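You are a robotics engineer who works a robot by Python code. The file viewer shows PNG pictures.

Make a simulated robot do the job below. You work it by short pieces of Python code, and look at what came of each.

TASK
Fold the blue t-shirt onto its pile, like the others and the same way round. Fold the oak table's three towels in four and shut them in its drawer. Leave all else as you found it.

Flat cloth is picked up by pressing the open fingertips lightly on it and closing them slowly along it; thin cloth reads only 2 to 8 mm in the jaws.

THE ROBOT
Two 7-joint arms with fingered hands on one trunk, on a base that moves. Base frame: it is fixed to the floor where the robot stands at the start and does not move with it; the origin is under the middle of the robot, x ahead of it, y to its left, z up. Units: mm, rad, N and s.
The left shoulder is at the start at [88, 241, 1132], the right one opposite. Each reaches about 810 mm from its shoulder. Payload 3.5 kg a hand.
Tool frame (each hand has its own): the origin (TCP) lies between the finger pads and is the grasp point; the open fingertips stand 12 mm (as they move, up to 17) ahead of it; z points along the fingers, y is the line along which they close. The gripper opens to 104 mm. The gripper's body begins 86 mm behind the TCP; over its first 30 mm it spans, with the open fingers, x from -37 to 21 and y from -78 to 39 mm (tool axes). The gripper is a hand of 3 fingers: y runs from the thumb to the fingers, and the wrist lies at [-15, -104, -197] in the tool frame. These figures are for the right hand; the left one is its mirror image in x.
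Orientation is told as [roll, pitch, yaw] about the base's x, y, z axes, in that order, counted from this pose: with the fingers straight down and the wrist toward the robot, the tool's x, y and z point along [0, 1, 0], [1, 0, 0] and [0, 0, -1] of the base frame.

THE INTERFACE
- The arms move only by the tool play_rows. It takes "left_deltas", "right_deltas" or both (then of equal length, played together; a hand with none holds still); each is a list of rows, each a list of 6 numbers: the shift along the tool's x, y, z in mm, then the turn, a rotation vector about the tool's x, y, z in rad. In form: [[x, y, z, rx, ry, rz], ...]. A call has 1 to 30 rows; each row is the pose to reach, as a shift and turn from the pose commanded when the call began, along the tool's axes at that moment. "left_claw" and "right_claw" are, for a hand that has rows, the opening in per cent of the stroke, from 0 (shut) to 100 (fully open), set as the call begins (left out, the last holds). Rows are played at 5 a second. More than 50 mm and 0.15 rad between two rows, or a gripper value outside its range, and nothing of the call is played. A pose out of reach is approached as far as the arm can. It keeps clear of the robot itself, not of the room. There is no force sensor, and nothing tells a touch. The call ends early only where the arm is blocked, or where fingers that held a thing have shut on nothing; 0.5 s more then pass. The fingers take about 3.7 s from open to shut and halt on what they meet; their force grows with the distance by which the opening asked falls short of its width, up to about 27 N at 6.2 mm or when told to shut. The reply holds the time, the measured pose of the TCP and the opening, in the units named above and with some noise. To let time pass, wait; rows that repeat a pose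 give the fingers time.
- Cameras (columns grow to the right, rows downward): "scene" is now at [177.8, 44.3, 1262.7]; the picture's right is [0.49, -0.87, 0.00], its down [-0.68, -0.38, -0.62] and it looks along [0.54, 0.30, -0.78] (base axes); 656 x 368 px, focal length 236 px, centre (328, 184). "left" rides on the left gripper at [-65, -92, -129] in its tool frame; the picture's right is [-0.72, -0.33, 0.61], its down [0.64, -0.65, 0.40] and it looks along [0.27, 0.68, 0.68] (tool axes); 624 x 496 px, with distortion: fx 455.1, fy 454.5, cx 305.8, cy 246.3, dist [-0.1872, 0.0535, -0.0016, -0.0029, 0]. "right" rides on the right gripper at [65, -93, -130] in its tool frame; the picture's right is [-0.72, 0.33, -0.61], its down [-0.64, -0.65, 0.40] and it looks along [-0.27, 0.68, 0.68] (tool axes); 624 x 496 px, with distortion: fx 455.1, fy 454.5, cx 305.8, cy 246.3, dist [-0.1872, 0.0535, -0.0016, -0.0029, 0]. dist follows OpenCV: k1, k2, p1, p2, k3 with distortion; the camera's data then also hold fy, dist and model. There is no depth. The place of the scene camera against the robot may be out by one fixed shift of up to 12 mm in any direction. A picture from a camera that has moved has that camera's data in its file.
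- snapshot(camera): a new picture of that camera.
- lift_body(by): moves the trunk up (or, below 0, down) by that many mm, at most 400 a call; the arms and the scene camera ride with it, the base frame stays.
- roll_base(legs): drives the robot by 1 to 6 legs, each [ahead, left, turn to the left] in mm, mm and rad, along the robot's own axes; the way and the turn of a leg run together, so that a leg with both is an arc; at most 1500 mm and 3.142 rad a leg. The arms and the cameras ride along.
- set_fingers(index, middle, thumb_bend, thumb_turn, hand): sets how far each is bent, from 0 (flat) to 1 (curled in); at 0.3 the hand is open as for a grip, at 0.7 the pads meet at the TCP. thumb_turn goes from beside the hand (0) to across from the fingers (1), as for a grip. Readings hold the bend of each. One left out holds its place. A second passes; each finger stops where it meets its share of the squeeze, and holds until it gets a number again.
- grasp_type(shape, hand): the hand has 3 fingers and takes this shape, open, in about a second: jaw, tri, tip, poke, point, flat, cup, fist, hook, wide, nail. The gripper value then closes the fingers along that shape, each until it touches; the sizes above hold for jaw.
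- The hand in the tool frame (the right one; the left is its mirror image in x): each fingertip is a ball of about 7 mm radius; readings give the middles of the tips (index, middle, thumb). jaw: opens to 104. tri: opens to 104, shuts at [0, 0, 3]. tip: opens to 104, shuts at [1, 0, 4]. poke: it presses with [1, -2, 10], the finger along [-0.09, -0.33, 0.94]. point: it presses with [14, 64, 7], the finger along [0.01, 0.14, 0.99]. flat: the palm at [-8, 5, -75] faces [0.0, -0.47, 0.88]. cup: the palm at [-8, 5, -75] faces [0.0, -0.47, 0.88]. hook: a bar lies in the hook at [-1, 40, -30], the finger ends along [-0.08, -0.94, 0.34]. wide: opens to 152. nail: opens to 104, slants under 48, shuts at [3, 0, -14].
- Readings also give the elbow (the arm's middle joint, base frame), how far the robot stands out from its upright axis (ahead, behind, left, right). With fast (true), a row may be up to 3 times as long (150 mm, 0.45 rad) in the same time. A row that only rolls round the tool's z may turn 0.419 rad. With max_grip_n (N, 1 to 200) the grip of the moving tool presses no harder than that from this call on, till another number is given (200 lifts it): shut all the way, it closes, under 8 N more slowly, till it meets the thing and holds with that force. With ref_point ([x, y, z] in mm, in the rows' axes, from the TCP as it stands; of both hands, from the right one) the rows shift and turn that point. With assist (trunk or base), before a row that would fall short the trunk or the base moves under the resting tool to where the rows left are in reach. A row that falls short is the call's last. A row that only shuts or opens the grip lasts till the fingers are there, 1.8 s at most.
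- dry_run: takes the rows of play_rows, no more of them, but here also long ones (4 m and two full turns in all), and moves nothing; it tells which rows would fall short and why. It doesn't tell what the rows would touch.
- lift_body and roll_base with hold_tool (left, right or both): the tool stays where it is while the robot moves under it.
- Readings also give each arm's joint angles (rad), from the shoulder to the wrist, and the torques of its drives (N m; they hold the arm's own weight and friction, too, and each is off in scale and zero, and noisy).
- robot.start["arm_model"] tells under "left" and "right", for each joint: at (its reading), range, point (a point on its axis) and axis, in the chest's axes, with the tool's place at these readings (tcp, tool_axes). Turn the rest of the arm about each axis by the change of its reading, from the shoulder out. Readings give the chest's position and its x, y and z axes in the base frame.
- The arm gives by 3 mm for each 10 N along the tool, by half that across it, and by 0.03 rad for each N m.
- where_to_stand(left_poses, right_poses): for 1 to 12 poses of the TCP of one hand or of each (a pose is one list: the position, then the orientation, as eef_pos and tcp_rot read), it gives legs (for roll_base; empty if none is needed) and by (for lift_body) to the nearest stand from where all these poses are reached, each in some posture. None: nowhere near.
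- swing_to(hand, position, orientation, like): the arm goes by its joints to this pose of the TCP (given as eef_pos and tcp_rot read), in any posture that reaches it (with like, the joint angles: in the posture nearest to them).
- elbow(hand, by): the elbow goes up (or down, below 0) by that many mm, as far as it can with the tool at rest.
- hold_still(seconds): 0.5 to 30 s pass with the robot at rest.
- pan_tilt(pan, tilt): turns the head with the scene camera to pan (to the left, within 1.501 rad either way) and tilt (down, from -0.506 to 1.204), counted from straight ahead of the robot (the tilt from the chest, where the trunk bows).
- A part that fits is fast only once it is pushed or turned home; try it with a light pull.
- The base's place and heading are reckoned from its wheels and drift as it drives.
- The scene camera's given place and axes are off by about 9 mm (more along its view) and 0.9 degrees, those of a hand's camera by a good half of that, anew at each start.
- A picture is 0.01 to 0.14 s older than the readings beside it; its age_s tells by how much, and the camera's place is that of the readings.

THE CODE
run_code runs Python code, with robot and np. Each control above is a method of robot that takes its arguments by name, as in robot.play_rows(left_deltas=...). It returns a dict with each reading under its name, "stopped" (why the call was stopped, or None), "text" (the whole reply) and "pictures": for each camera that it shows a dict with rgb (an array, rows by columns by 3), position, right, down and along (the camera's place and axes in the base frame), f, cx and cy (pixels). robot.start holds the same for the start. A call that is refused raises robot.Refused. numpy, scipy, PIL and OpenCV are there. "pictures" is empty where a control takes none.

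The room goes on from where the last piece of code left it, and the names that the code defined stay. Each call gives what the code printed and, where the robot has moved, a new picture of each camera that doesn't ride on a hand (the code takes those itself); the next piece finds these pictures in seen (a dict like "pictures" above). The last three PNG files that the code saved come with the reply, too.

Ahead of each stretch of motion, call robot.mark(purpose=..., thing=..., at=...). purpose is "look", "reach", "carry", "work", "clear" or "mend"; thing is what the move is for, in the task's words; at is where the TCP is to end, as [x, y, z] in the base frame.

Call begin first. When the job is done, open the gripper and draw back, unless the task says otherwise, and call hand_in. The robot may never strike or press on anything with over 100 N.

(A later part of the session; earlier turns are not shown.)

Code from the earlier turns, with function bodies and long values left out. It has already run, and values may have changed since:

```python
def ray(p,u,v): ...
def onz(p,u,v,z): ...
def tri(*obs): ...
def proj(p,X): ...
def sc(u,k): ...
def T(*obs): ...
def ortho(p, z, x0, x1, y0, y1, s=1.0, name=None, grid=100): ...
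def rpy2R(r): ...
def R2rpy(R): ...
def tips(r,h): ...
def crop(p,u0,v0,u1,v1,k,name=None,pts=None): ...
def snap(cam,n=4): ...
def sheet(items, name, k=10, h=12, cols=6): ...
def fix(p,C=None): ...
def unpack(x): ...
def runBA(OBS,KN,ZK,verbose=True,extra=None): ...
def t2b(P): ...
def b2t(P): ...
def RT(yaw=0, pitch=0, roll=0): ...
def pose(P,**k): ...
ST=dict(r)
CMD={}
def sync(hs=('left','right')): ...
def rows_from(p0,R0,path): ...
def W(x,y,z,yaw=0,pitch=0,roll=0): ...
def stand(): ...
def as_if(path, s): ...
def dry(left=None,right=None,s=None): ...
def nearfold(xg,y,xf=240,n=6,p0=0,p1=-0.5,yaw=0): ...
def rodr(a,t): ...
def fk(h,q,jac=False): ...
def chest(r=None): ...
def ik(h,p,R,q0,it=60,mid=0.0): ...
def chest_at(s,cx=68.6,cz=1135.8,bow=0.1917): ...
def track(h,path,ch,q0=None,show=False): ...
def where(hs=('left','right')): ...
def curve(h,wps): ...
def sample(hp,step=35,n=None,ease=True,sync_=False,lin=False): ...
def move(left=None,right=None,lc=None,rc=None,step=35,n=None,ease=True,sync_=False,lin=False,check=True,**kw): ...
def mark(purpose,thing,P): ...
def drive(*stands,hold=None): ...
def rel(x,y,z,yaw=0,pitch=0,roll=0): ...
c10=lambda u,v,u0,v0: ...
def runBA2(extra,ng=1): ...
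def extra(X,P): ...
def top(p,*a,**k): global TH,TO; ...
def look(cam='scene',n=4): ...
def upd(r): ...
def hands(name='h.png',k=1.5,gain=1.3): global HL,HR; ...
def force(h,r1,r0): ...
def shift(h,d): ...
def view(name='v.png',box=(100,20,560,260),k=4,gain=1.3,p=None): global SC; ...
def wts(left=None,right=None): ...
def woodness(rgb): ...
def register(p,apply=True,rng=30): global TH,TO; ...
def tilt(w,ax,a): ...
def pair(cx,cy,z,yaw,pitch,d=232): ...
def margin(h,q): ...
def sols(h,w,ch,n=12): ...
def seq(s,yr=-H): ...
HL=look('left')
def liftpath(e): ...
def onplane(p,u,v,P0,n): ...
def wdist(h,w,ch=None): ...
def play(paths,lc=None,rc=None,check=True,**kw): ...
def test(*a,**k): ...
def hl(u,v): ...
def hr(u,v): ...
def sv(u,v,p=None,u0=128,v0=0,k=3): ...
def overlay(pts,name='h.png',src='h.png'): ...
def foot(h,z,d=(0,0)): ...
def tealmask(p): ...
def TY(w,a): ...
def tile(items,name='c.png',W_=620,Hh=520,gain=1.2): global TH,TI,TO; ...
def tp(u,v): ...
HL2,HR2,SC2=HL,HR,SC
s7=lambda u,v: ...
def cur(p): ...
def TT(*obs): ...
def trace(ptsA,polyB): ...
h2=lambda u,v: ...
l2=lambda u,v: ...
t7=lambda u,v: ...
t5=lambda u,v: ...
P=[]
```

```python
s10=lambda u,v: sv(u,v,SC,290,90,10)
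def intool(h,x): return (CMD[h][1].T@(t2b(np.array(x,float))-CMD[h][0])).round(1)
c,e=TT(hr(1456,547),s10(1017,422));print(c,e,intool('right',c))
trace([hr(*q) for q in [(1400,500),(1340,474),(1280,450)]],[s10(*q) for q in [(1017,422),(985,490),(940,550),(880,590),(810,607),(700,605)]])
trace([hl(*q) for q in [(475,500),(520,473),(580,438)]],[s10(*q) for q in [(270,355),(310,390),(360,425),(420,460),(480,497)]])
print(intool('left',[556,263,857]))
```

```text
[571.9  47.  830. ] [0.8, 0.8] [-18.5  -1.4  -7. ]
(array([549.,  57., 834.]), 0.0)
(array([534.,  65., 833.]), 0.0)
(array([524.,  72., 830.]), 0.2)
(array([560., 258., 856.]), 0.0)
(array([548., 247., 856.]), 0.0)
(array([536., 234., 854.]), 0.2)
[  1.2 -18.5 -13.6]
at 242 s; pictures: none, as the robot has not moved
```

```python
def shift(h,d): p,Rm=CMD[h];return (p+Rm@np.array(d,float),Rm)
move(left=[shift('left',[0,-7,3])],right=[shift('right',[2,-2,2])],lc=0,rc=0,n=7,ease=False)
print(np.round(ST['left_fingertips'],1),np.round(ST['right_fingertips'],1))
mark('work','grey towel',[540,275,930])
move(left=[W(550,268,915,-.35,.55)],right=[W(548,48,905,.5,.5)],n=5)
where();hands()
```

```text
[[ -7.3   4.4   4.8]
 [ 10.3  -0.6   1.9]
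 [  0.7 -11.6   2.6]] [[  5.5   4.4   5.7]
 [-11.3   3.3   6.7]
 [ -0.8 -13.3   4.2]]
left tcp [548.7 267.9 915.4] err [-1.3 -0.1  0.4] rot err [-0.    -0.001 -0.001] gap 0.0 tipz [913.8 913.4 907.1] q [ 1.77  0.35 -1.95  1.35  0.23 -0.59  1.67]
right tcp [548.1  47.3 905.5] err [ 0.1 -0.7  0.5] rot err [ 0.001 -0.002 -0.003] gap 0.0 tipz [902.6 902.1 895.6] q [ 1.78  0.69 -1.98  1.33  0.59 -0.12  1.13]
at 246 s; pictures: scene, h.png
```

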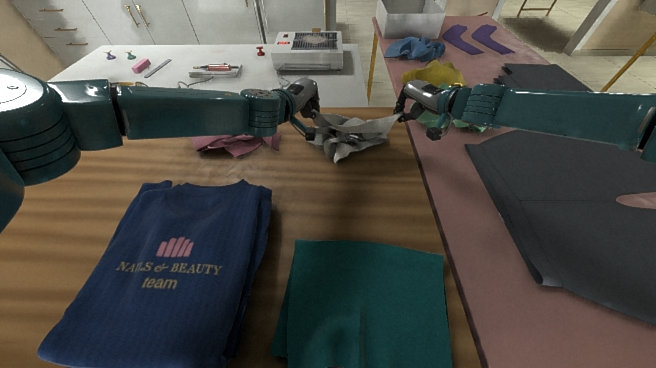

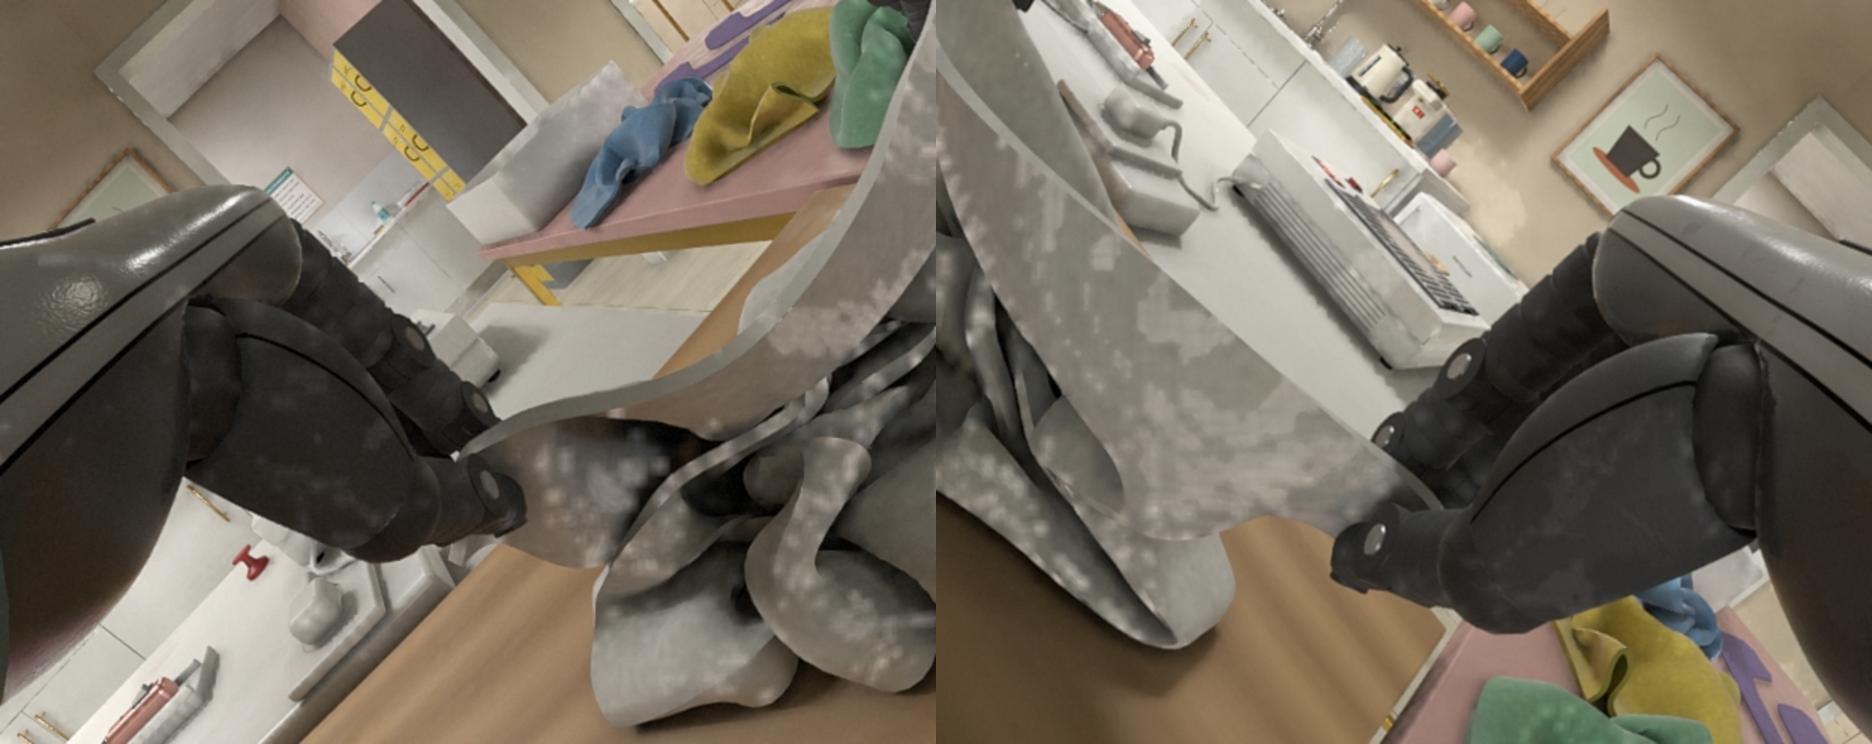

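```python
mark('work','grey towel',[305,291,1258])
L=[W(500,287,1040,-.2,.45),W(400,291,1215,-.12,.4),W(310,291,1258,-.1,.35)];R=[W(500,43,1040,.25,.45),W(400,41,1215,.12,.4),W(310,41,1258,.1,.35)]
move(left=L,right=R,step=30,sync_=True)
view(box=(170,0,530,300),k=4);hands();where()
```

```text
left tcp [ 308.8  291.2 1258.6] err [-1.2  0.2  0.6] rot err [-0.004 -0.002  0.001] gap 0.0 tipz [1255.9 1256.7 1252.1] q [ 2.65  0.5  -1.6   1.88  1.47 -1.44  1.33]
right tcp [ 309.8   41.1 1258.1] err [-0.2  0.1  0.1] rot err [-0.004  0.001 -0.003] gap 0.0 tipz [1254.7 1254.  1249.7] q [ 2.63  0.9  -1.58  2.01  1.49 -1.43  1.06]
at 251 s; pictures: scene, v.png, h.png
```

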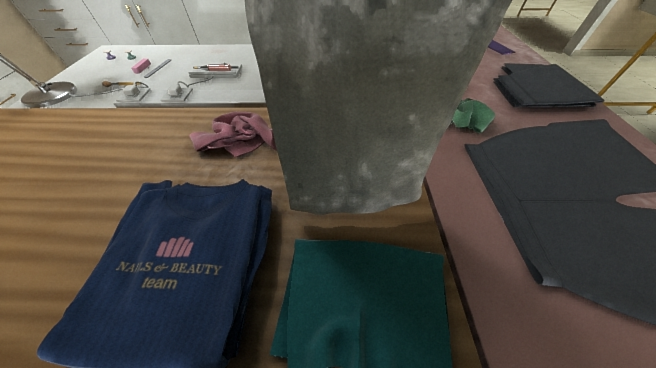

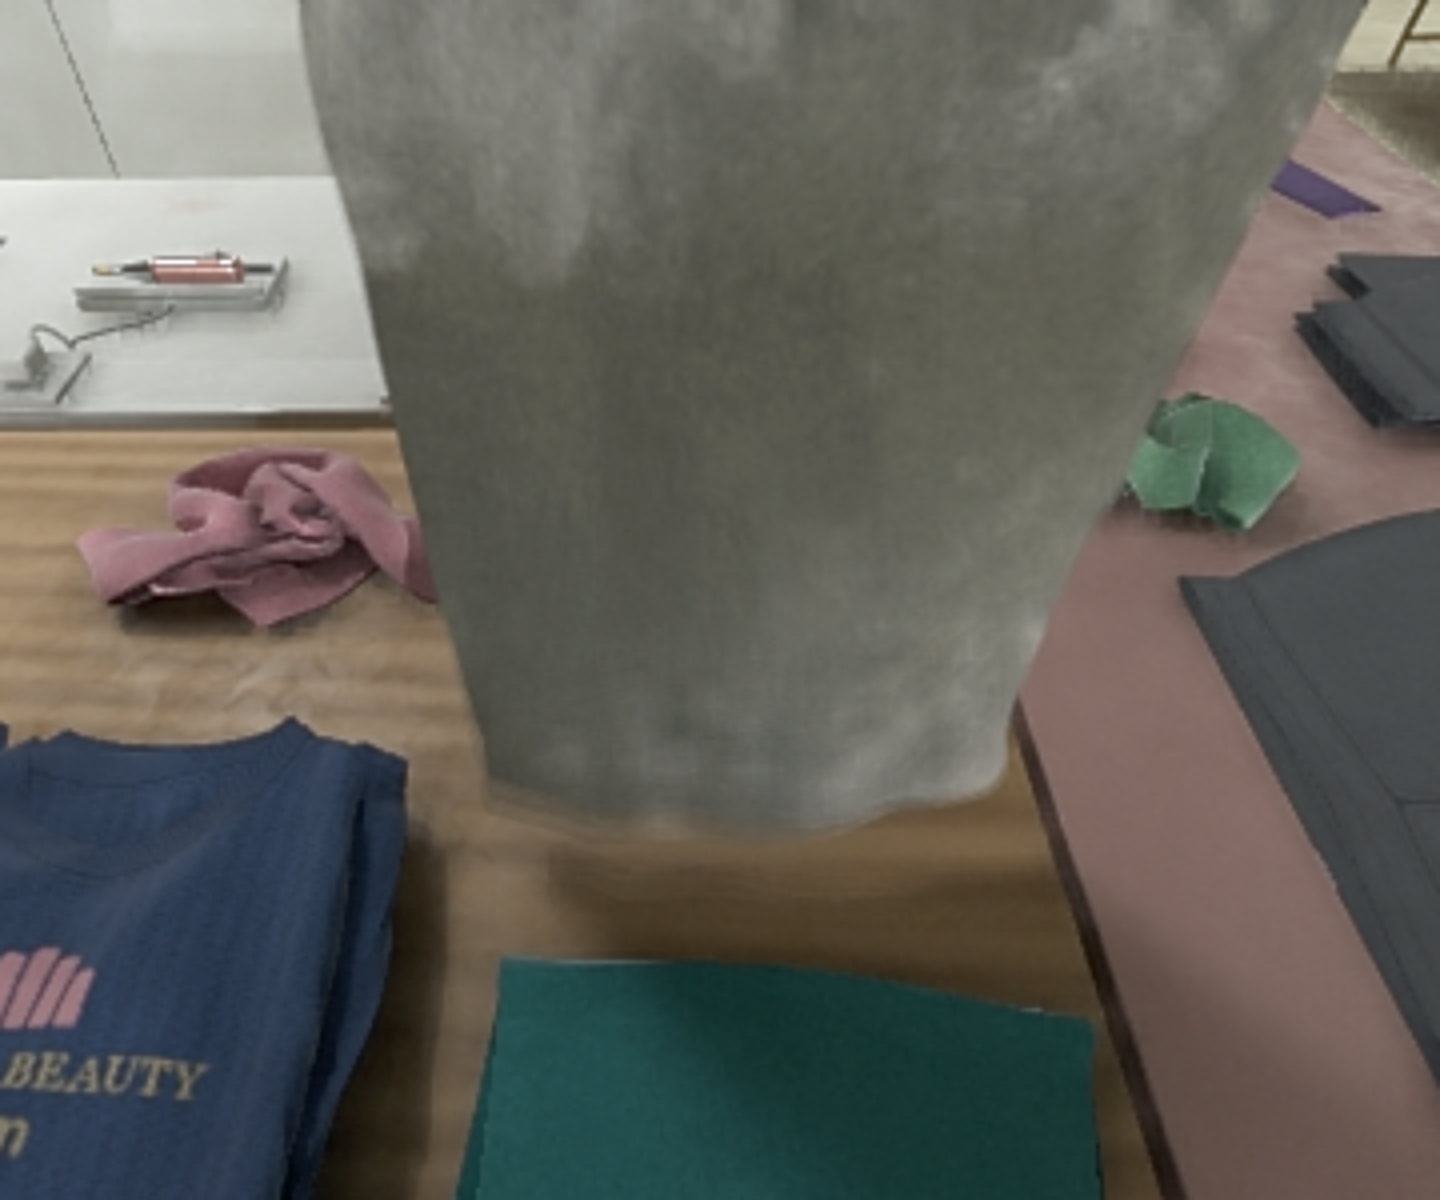

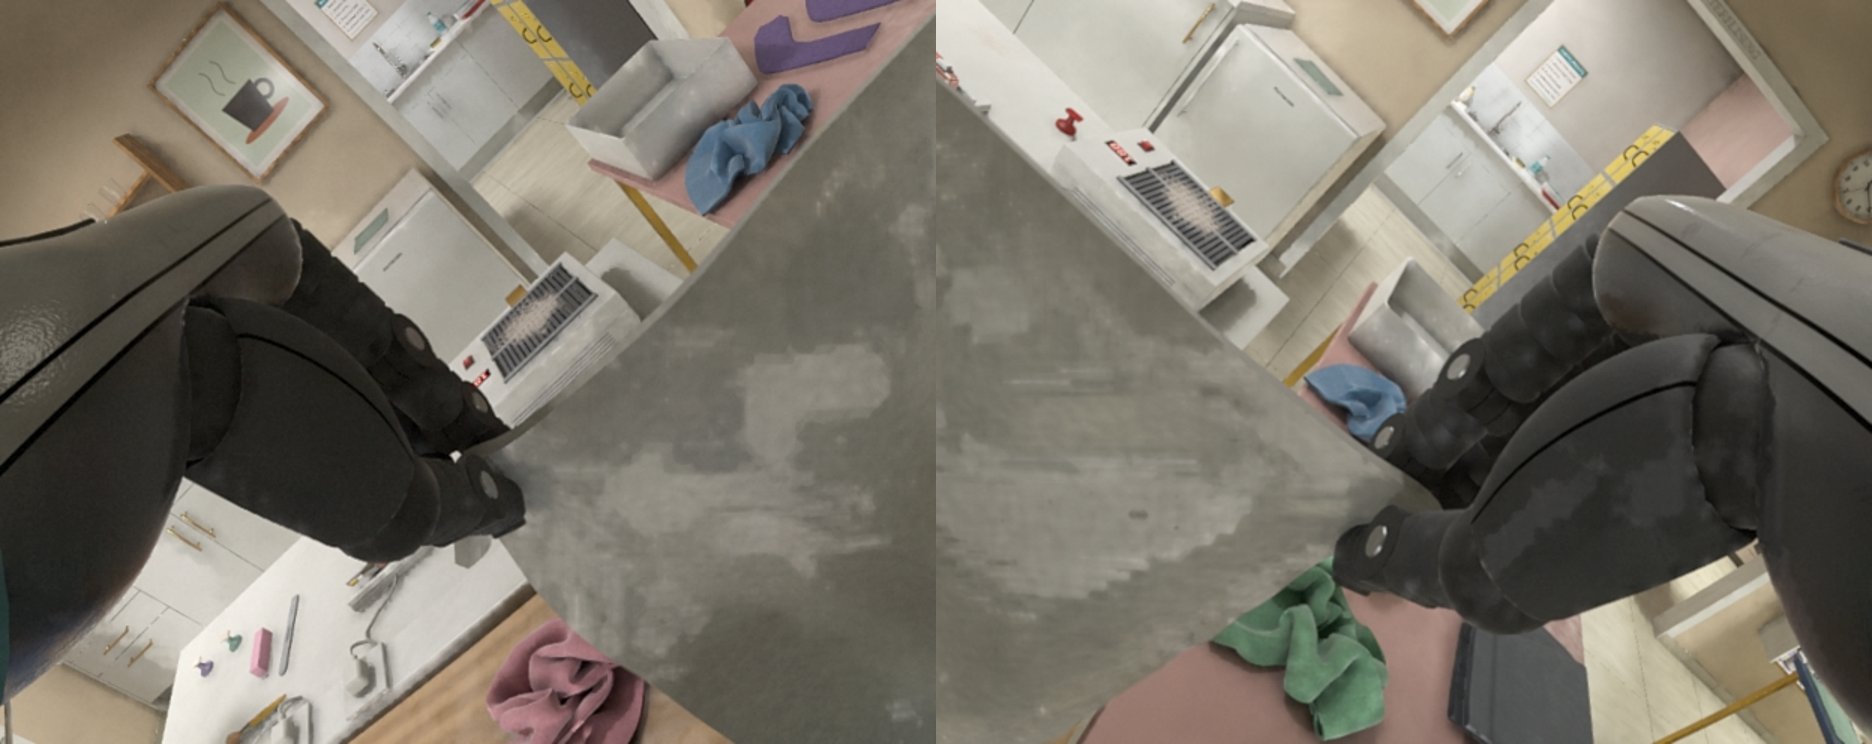

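```python
def two(x,z,p,yc=166,d=250,yw=.1,dx=0,dz=0): return W(x+dx/2,yc+d/2,z+dz/2,-yw,p),W(x-dx/2,yc-d/2,z-dz/2,yw,p)
def go2(ws,**k): return move(left=[w[0] for w in ws],right=[w[1] for w in ws],sync_=True,**k)
mark('work','grey towel',[535,291,1010])
go2([two(322,1218,.35),two(365,1180,.35),two(450,1095,.35),two(535,1010,.35)],step=24)
view(box=(220,40,480,280),k=4);where();top(SC,804,200,560,-40,380,2.5,'t.png',grid=20)
```

```text
left tcp [ 533.8  291.2 1010.5] err [-1.2  0.2  0.5] rot err [-0.004 -0.002  0.001] gap 0.0 tipz [1007.8 1008.6 1004. ] q [ 2.05  0.31 -1.93  1.4   0.9  -0.9   1.36]
right tcp [ 534.7   41.  1010.1] err [-0.3  0.   0.1] rot err [-0.004  0.002 -0.005] gap 0.0 tipz [1006.7 1006.  1001.7] q [ 2.    0.67 -1.83  1.53  0.89 -0.81  1.12]
at 256 s; pictures: scene, v.png, t.png
```

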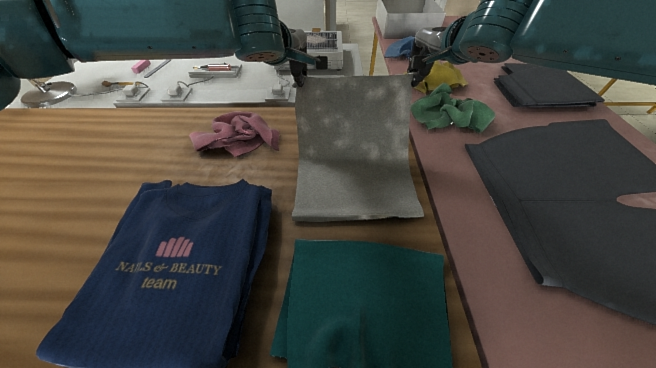

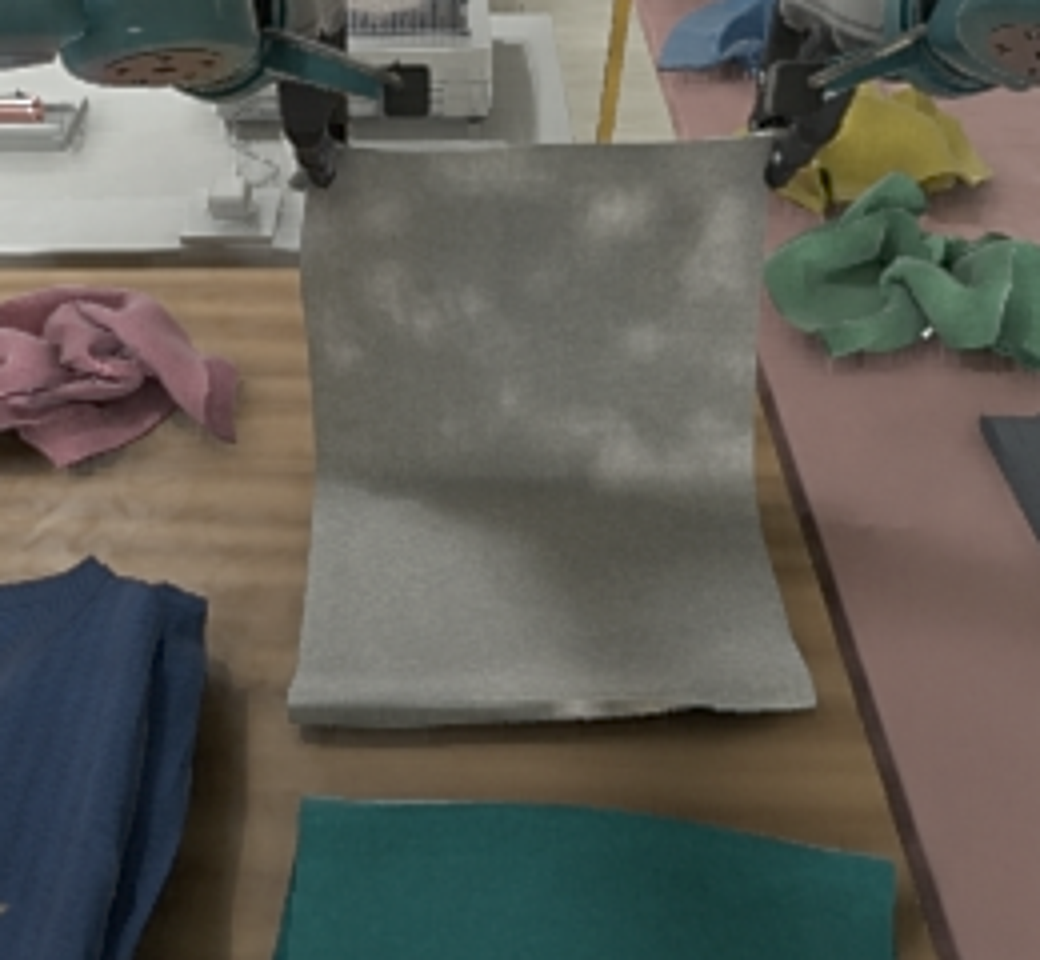

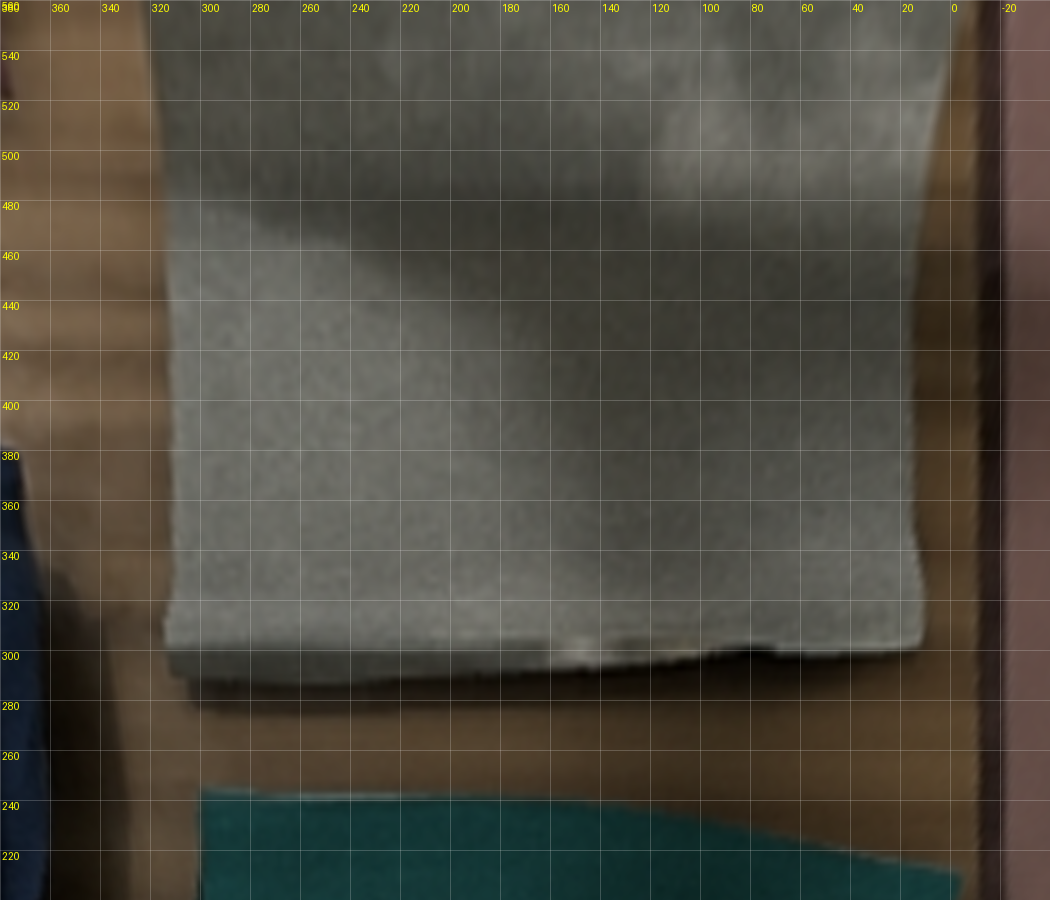

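```python
view(box=(275,180,445,245),k=10);hands()
```

```text
at 256 s; pictures: v.png, h.png
```

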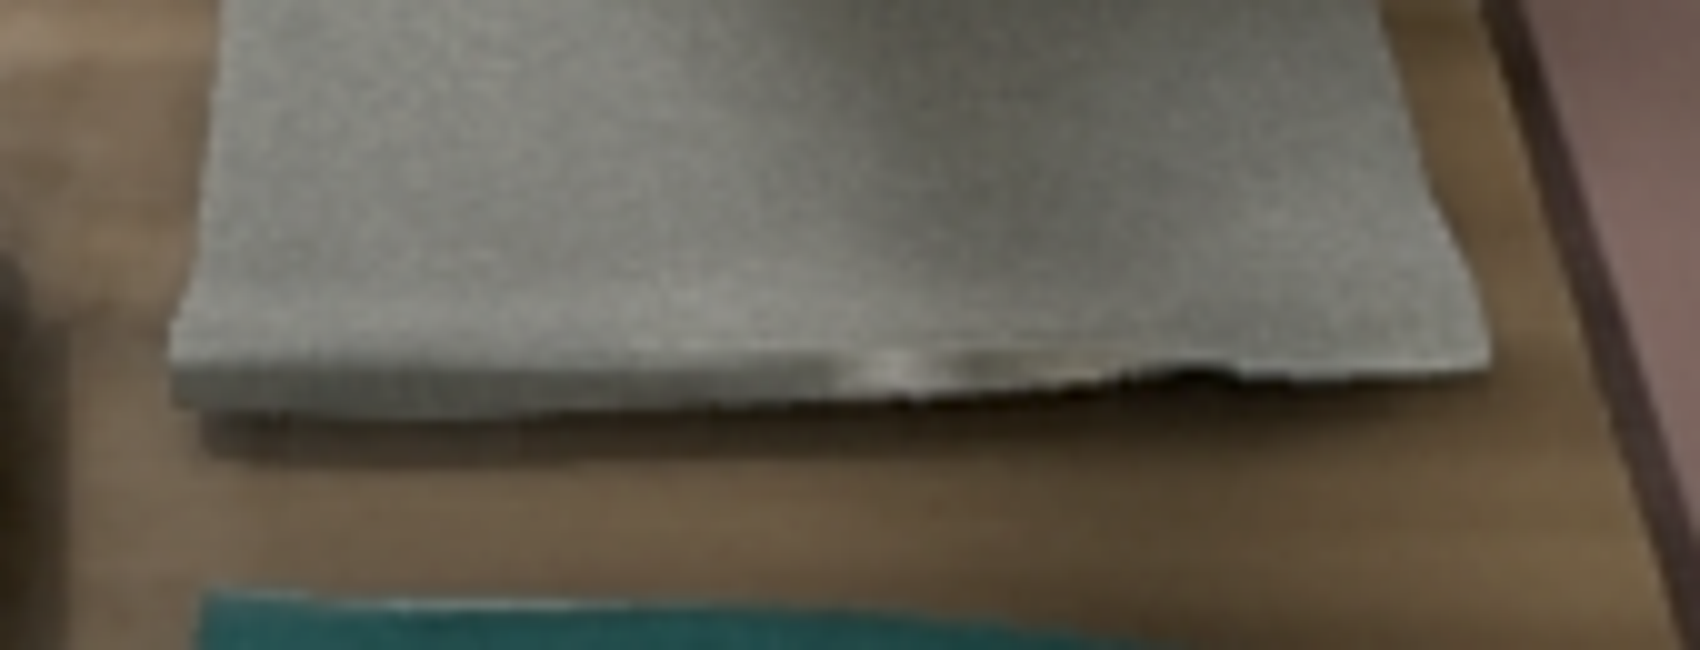

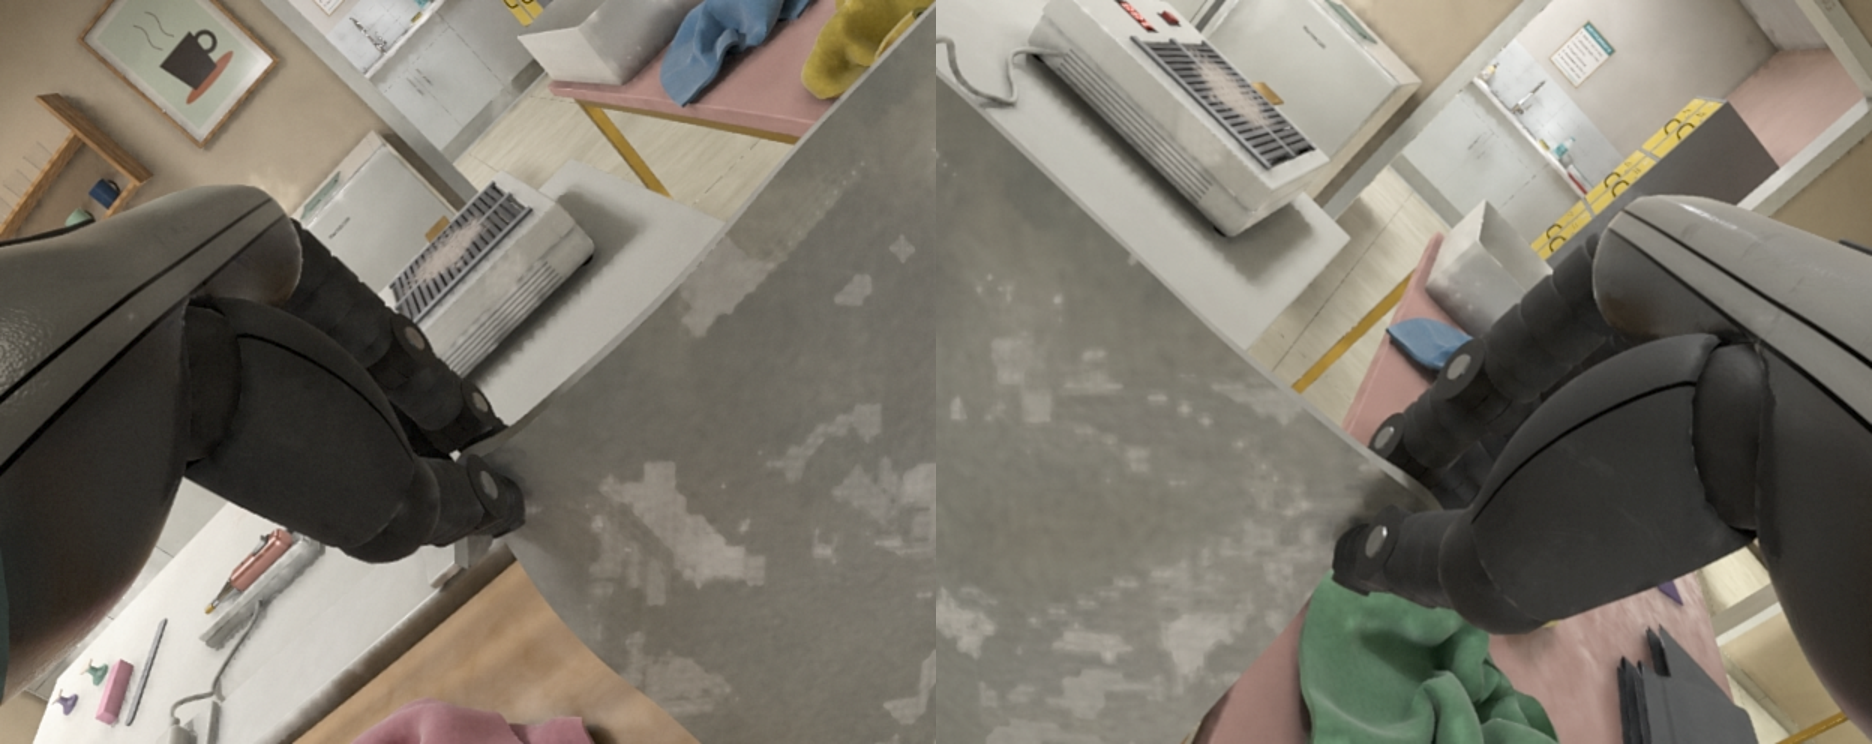

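```python
mark('work','grey towel',[582,291,1008])
go2([two(582,1008,.42)],n=5)
view(box=(275,140,445,245),k=8);top(SC,804,200,560,-40,380,2.5,'t.png',grid=20)
```

```text
at 258 s; pictures: scene, v.png, t.png
```

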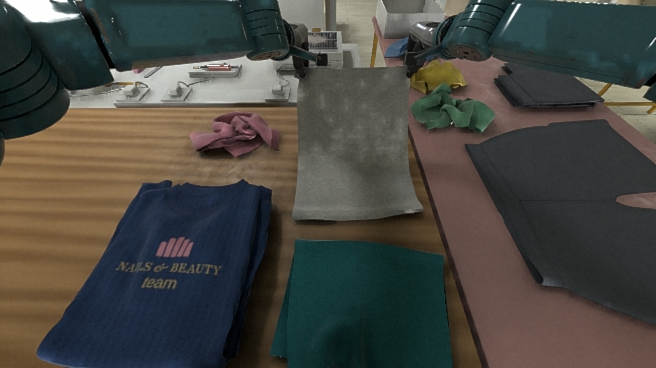

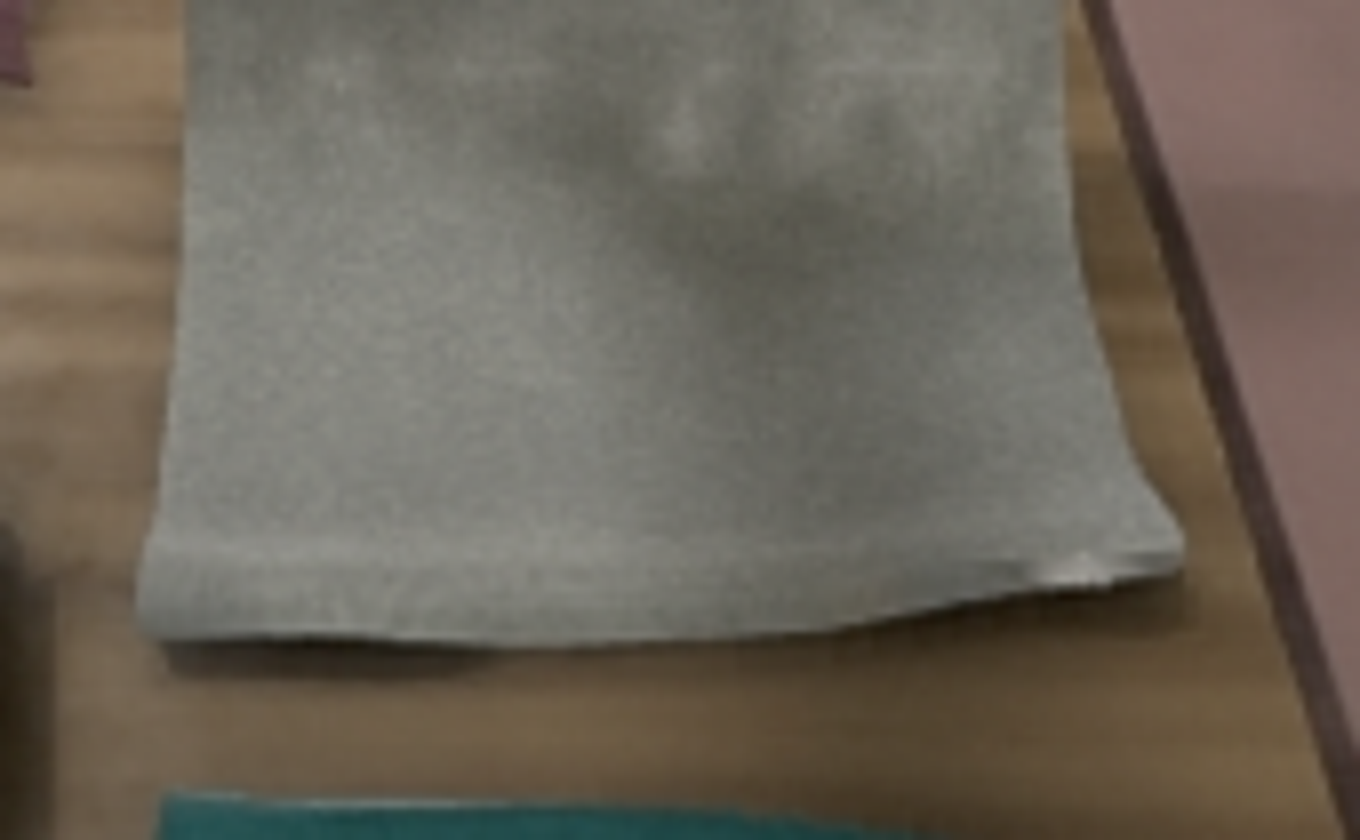

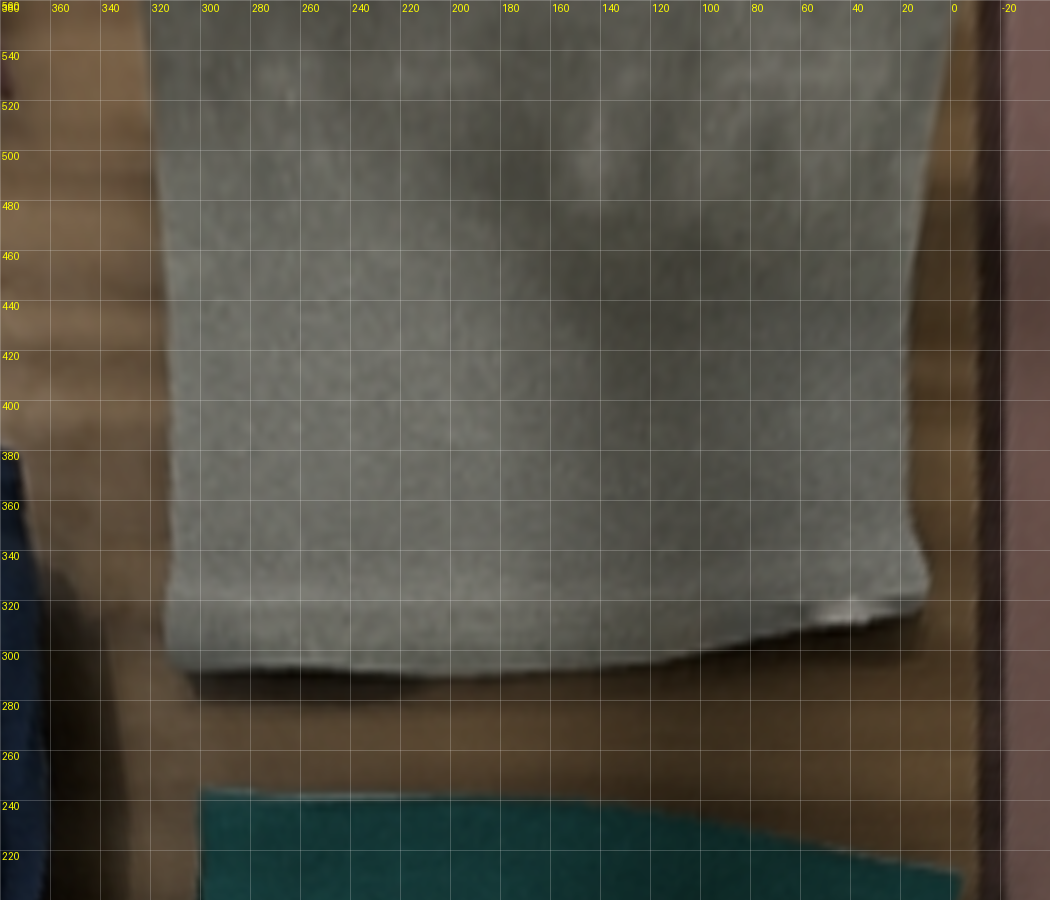

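```python
go2([two(606,1020,.5,dx=-8)],n=4)
view(box=(275,140,445,245),k=8);top(SC,804,200,560,-40,380,2.5,'t.png',grid=20);where()
```

```text
left tcp [ 600.7  290.8 1020. ] err [-1.3 -0.2  0. ] rot err [-0.003  0.001  0.004] gap 0.0 tipz [1018.1 1018.9 1011.9] q [ 1.96  0.21 -1.9   1.09  0.75 -0.74  1.34]
right tcp [ 610.4   40.8 1019.7] err [ 0.4 -0.2 -0.3] rot err [-0.001  0.    -0.001] gap 0.0 tipz [1016.8 1016.3 1010.2] q [ 1.91  0.52 -1.81  1.18  0.8  -0.61  1.1 ]
at 259 s; pictures: scene, v.png, t.png
```

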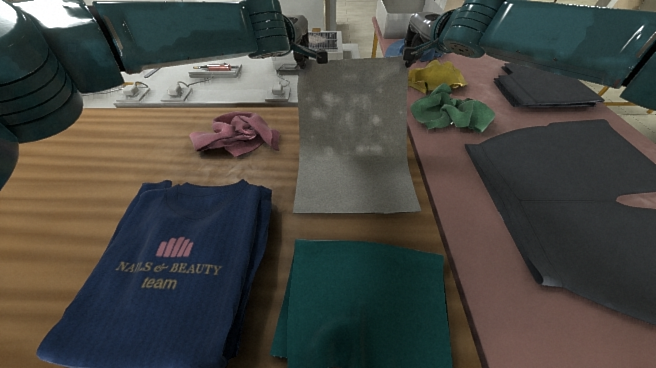

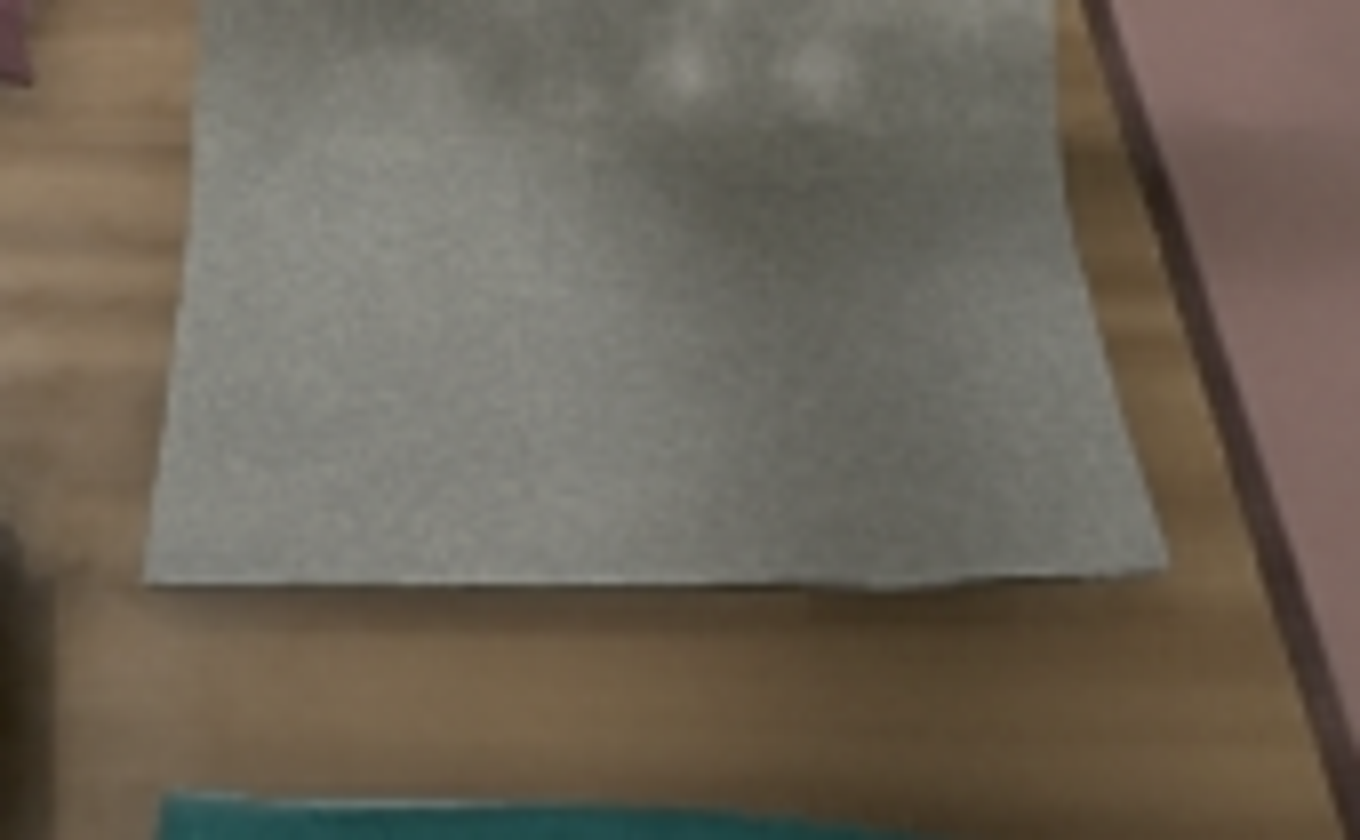

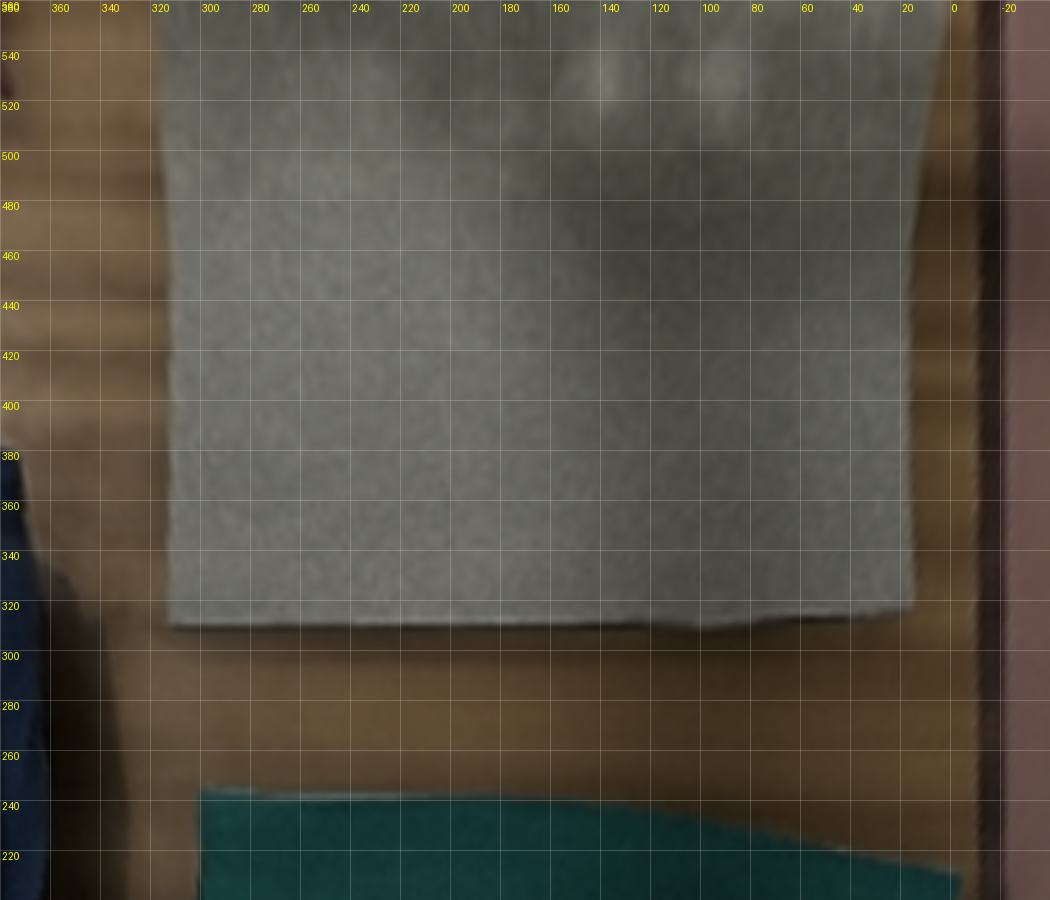

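```python
mark('work','grey towel',[325,289,820])
go2([two(552,1000,.4,yc=165),two(505,988,.35,yc=165),two(420,903,.35,yc=164),two(356,839,.42,yc=164),two(326,821,.5,yc=164)],step=24)
view(box=(260,130,470,260),k=7);hands();where()
```

```text
left tcp [324.7 289.1 821.8] err [-1.3  0.1  0.8] rot err [ 0.001 -0.001  0.003] gap 0.0 tipz [819.9 820.6 813.7] q [ 1.65  0.37 -2.18  2.13  0.   -1.57  2.09]
right tcp [326.1  38.9 821.6] err [ 0.1 -0.1  0.6] rot err [ 0.001 -0.002 -0.001] gap 0.0 tipz [818.7 818.2 812. ] q [ 1.45  0.97 -2.    2.27 -0.28 -1.24  1.84]
at 264 s; pictures: scene, v.png, h.png
```

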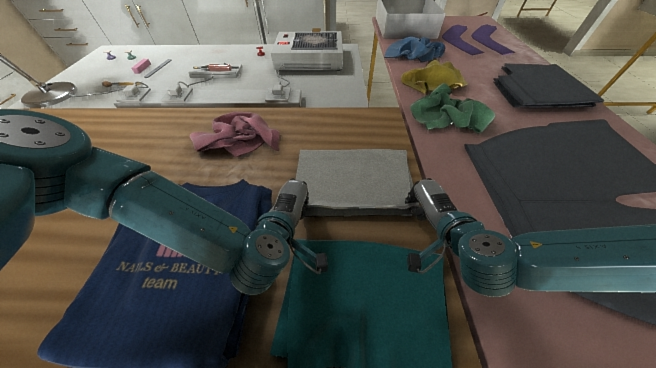

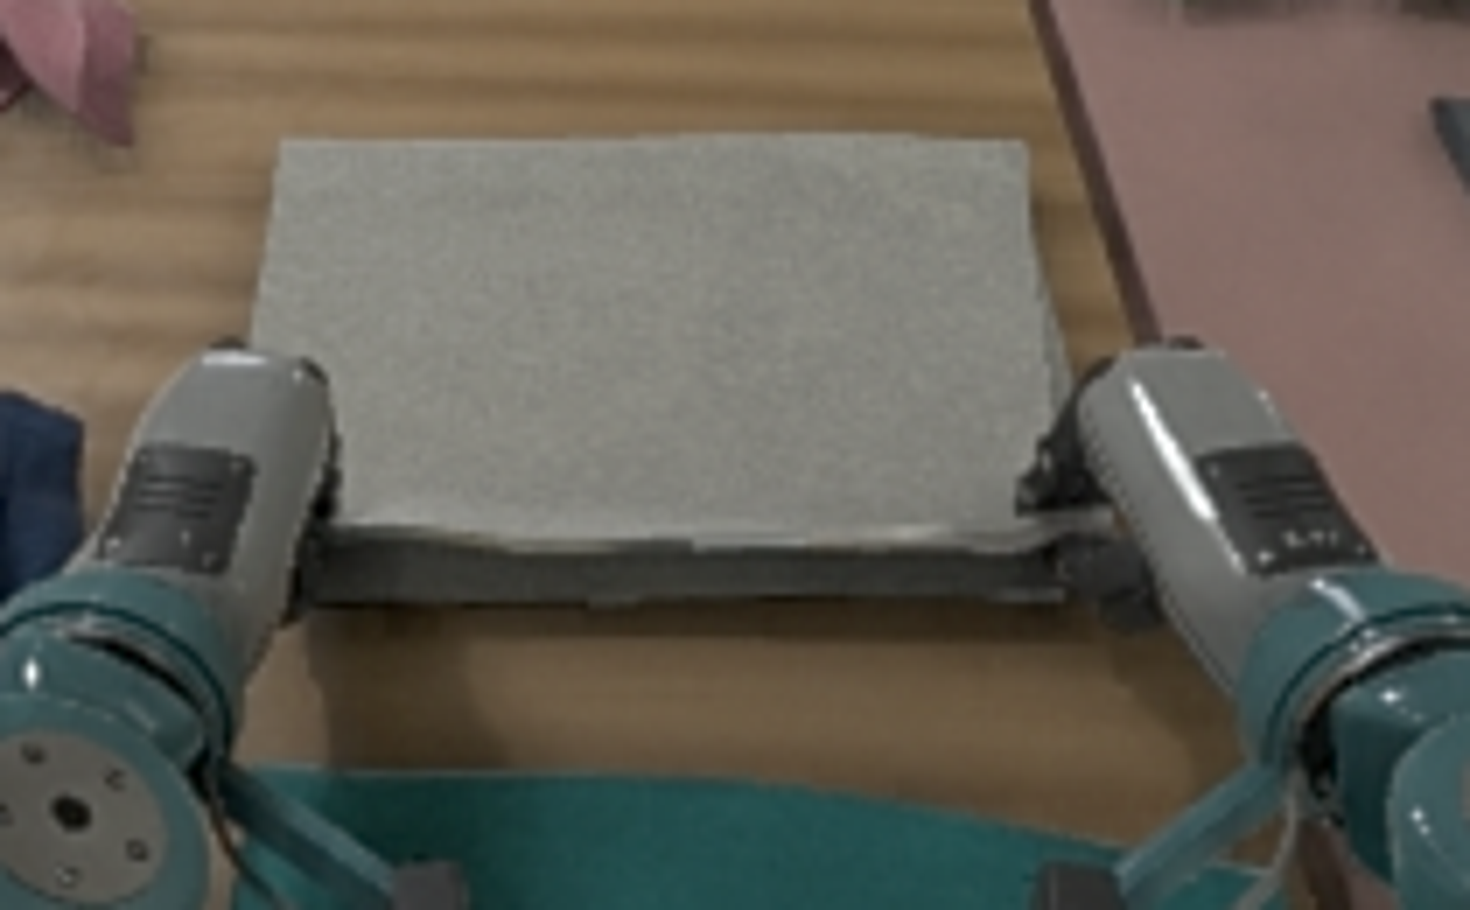

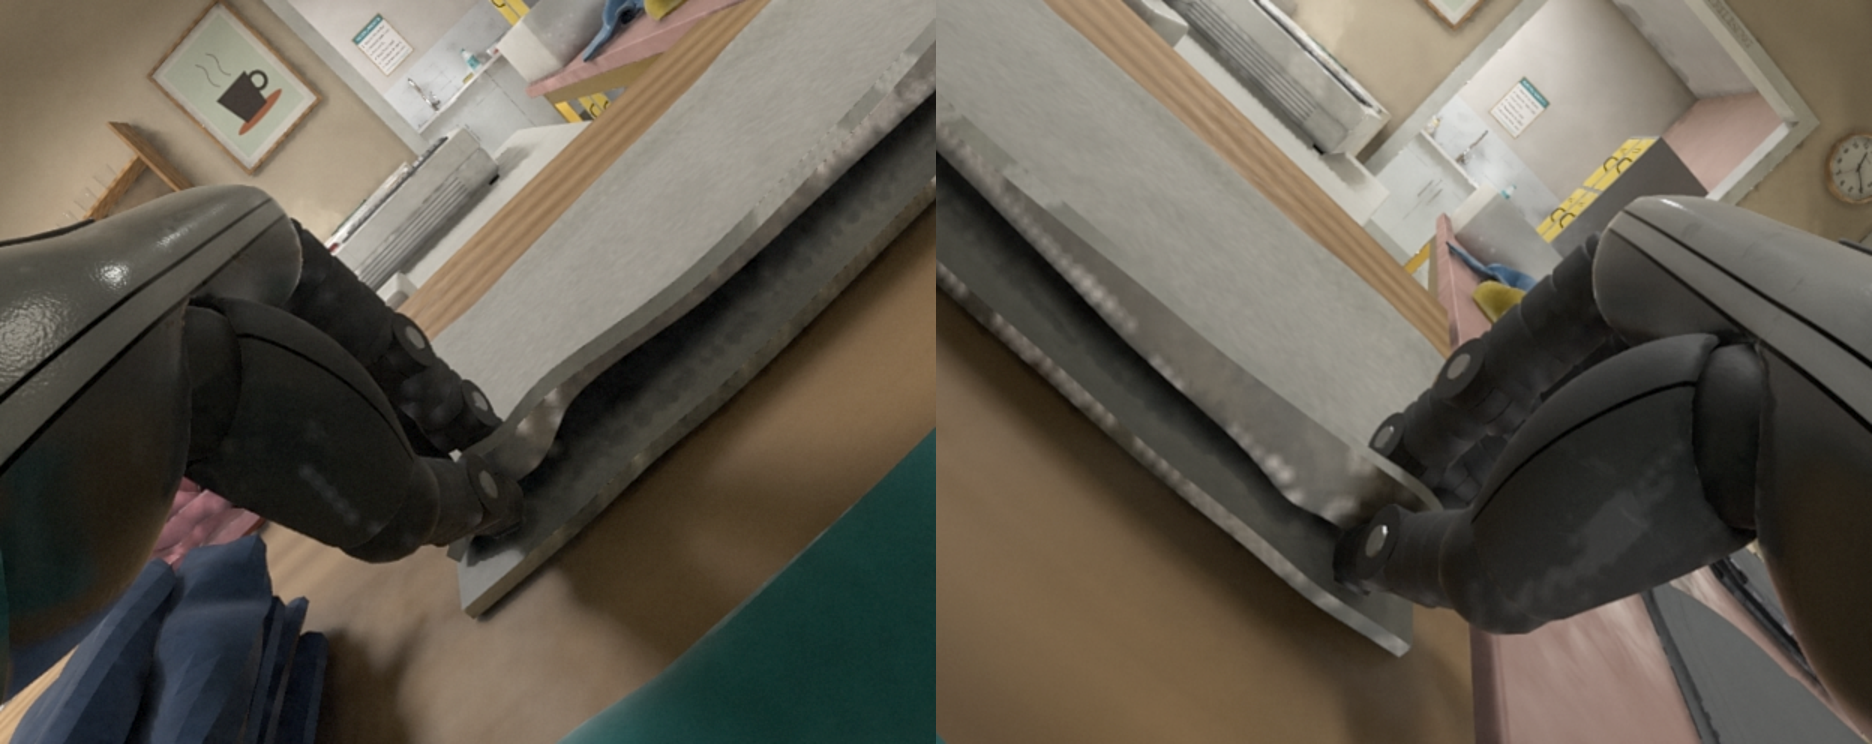

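```python
mark('clear','grey towel',[330,289,940])
ws=[two(327,822.5,.5,yc=164),two(328,824,.48,yc=164),two(328,826,.46,yc=164),two(324,828,.44,yc=164),two(312,832,.42,yc=164),two(298,845,.4,yc=164),two(294,875,.35,yc=164,d=262,yw=.05),two(310,912,.3,yc=164,d=280,yw=0),two(335,945,.25,yc=164,d=300,yw=0)]
play({'left':[w[0] for w in ws],'right':[w[1] for w in ws]},lc=32,rc=32)
view(box=(160,80,470,260),k=5);hands();top(SC,806,260,760,-40,720,2,'t.png',grid=20)
```

```text
at 267 s; pictures: scene, v.png, h.png, t.png
```

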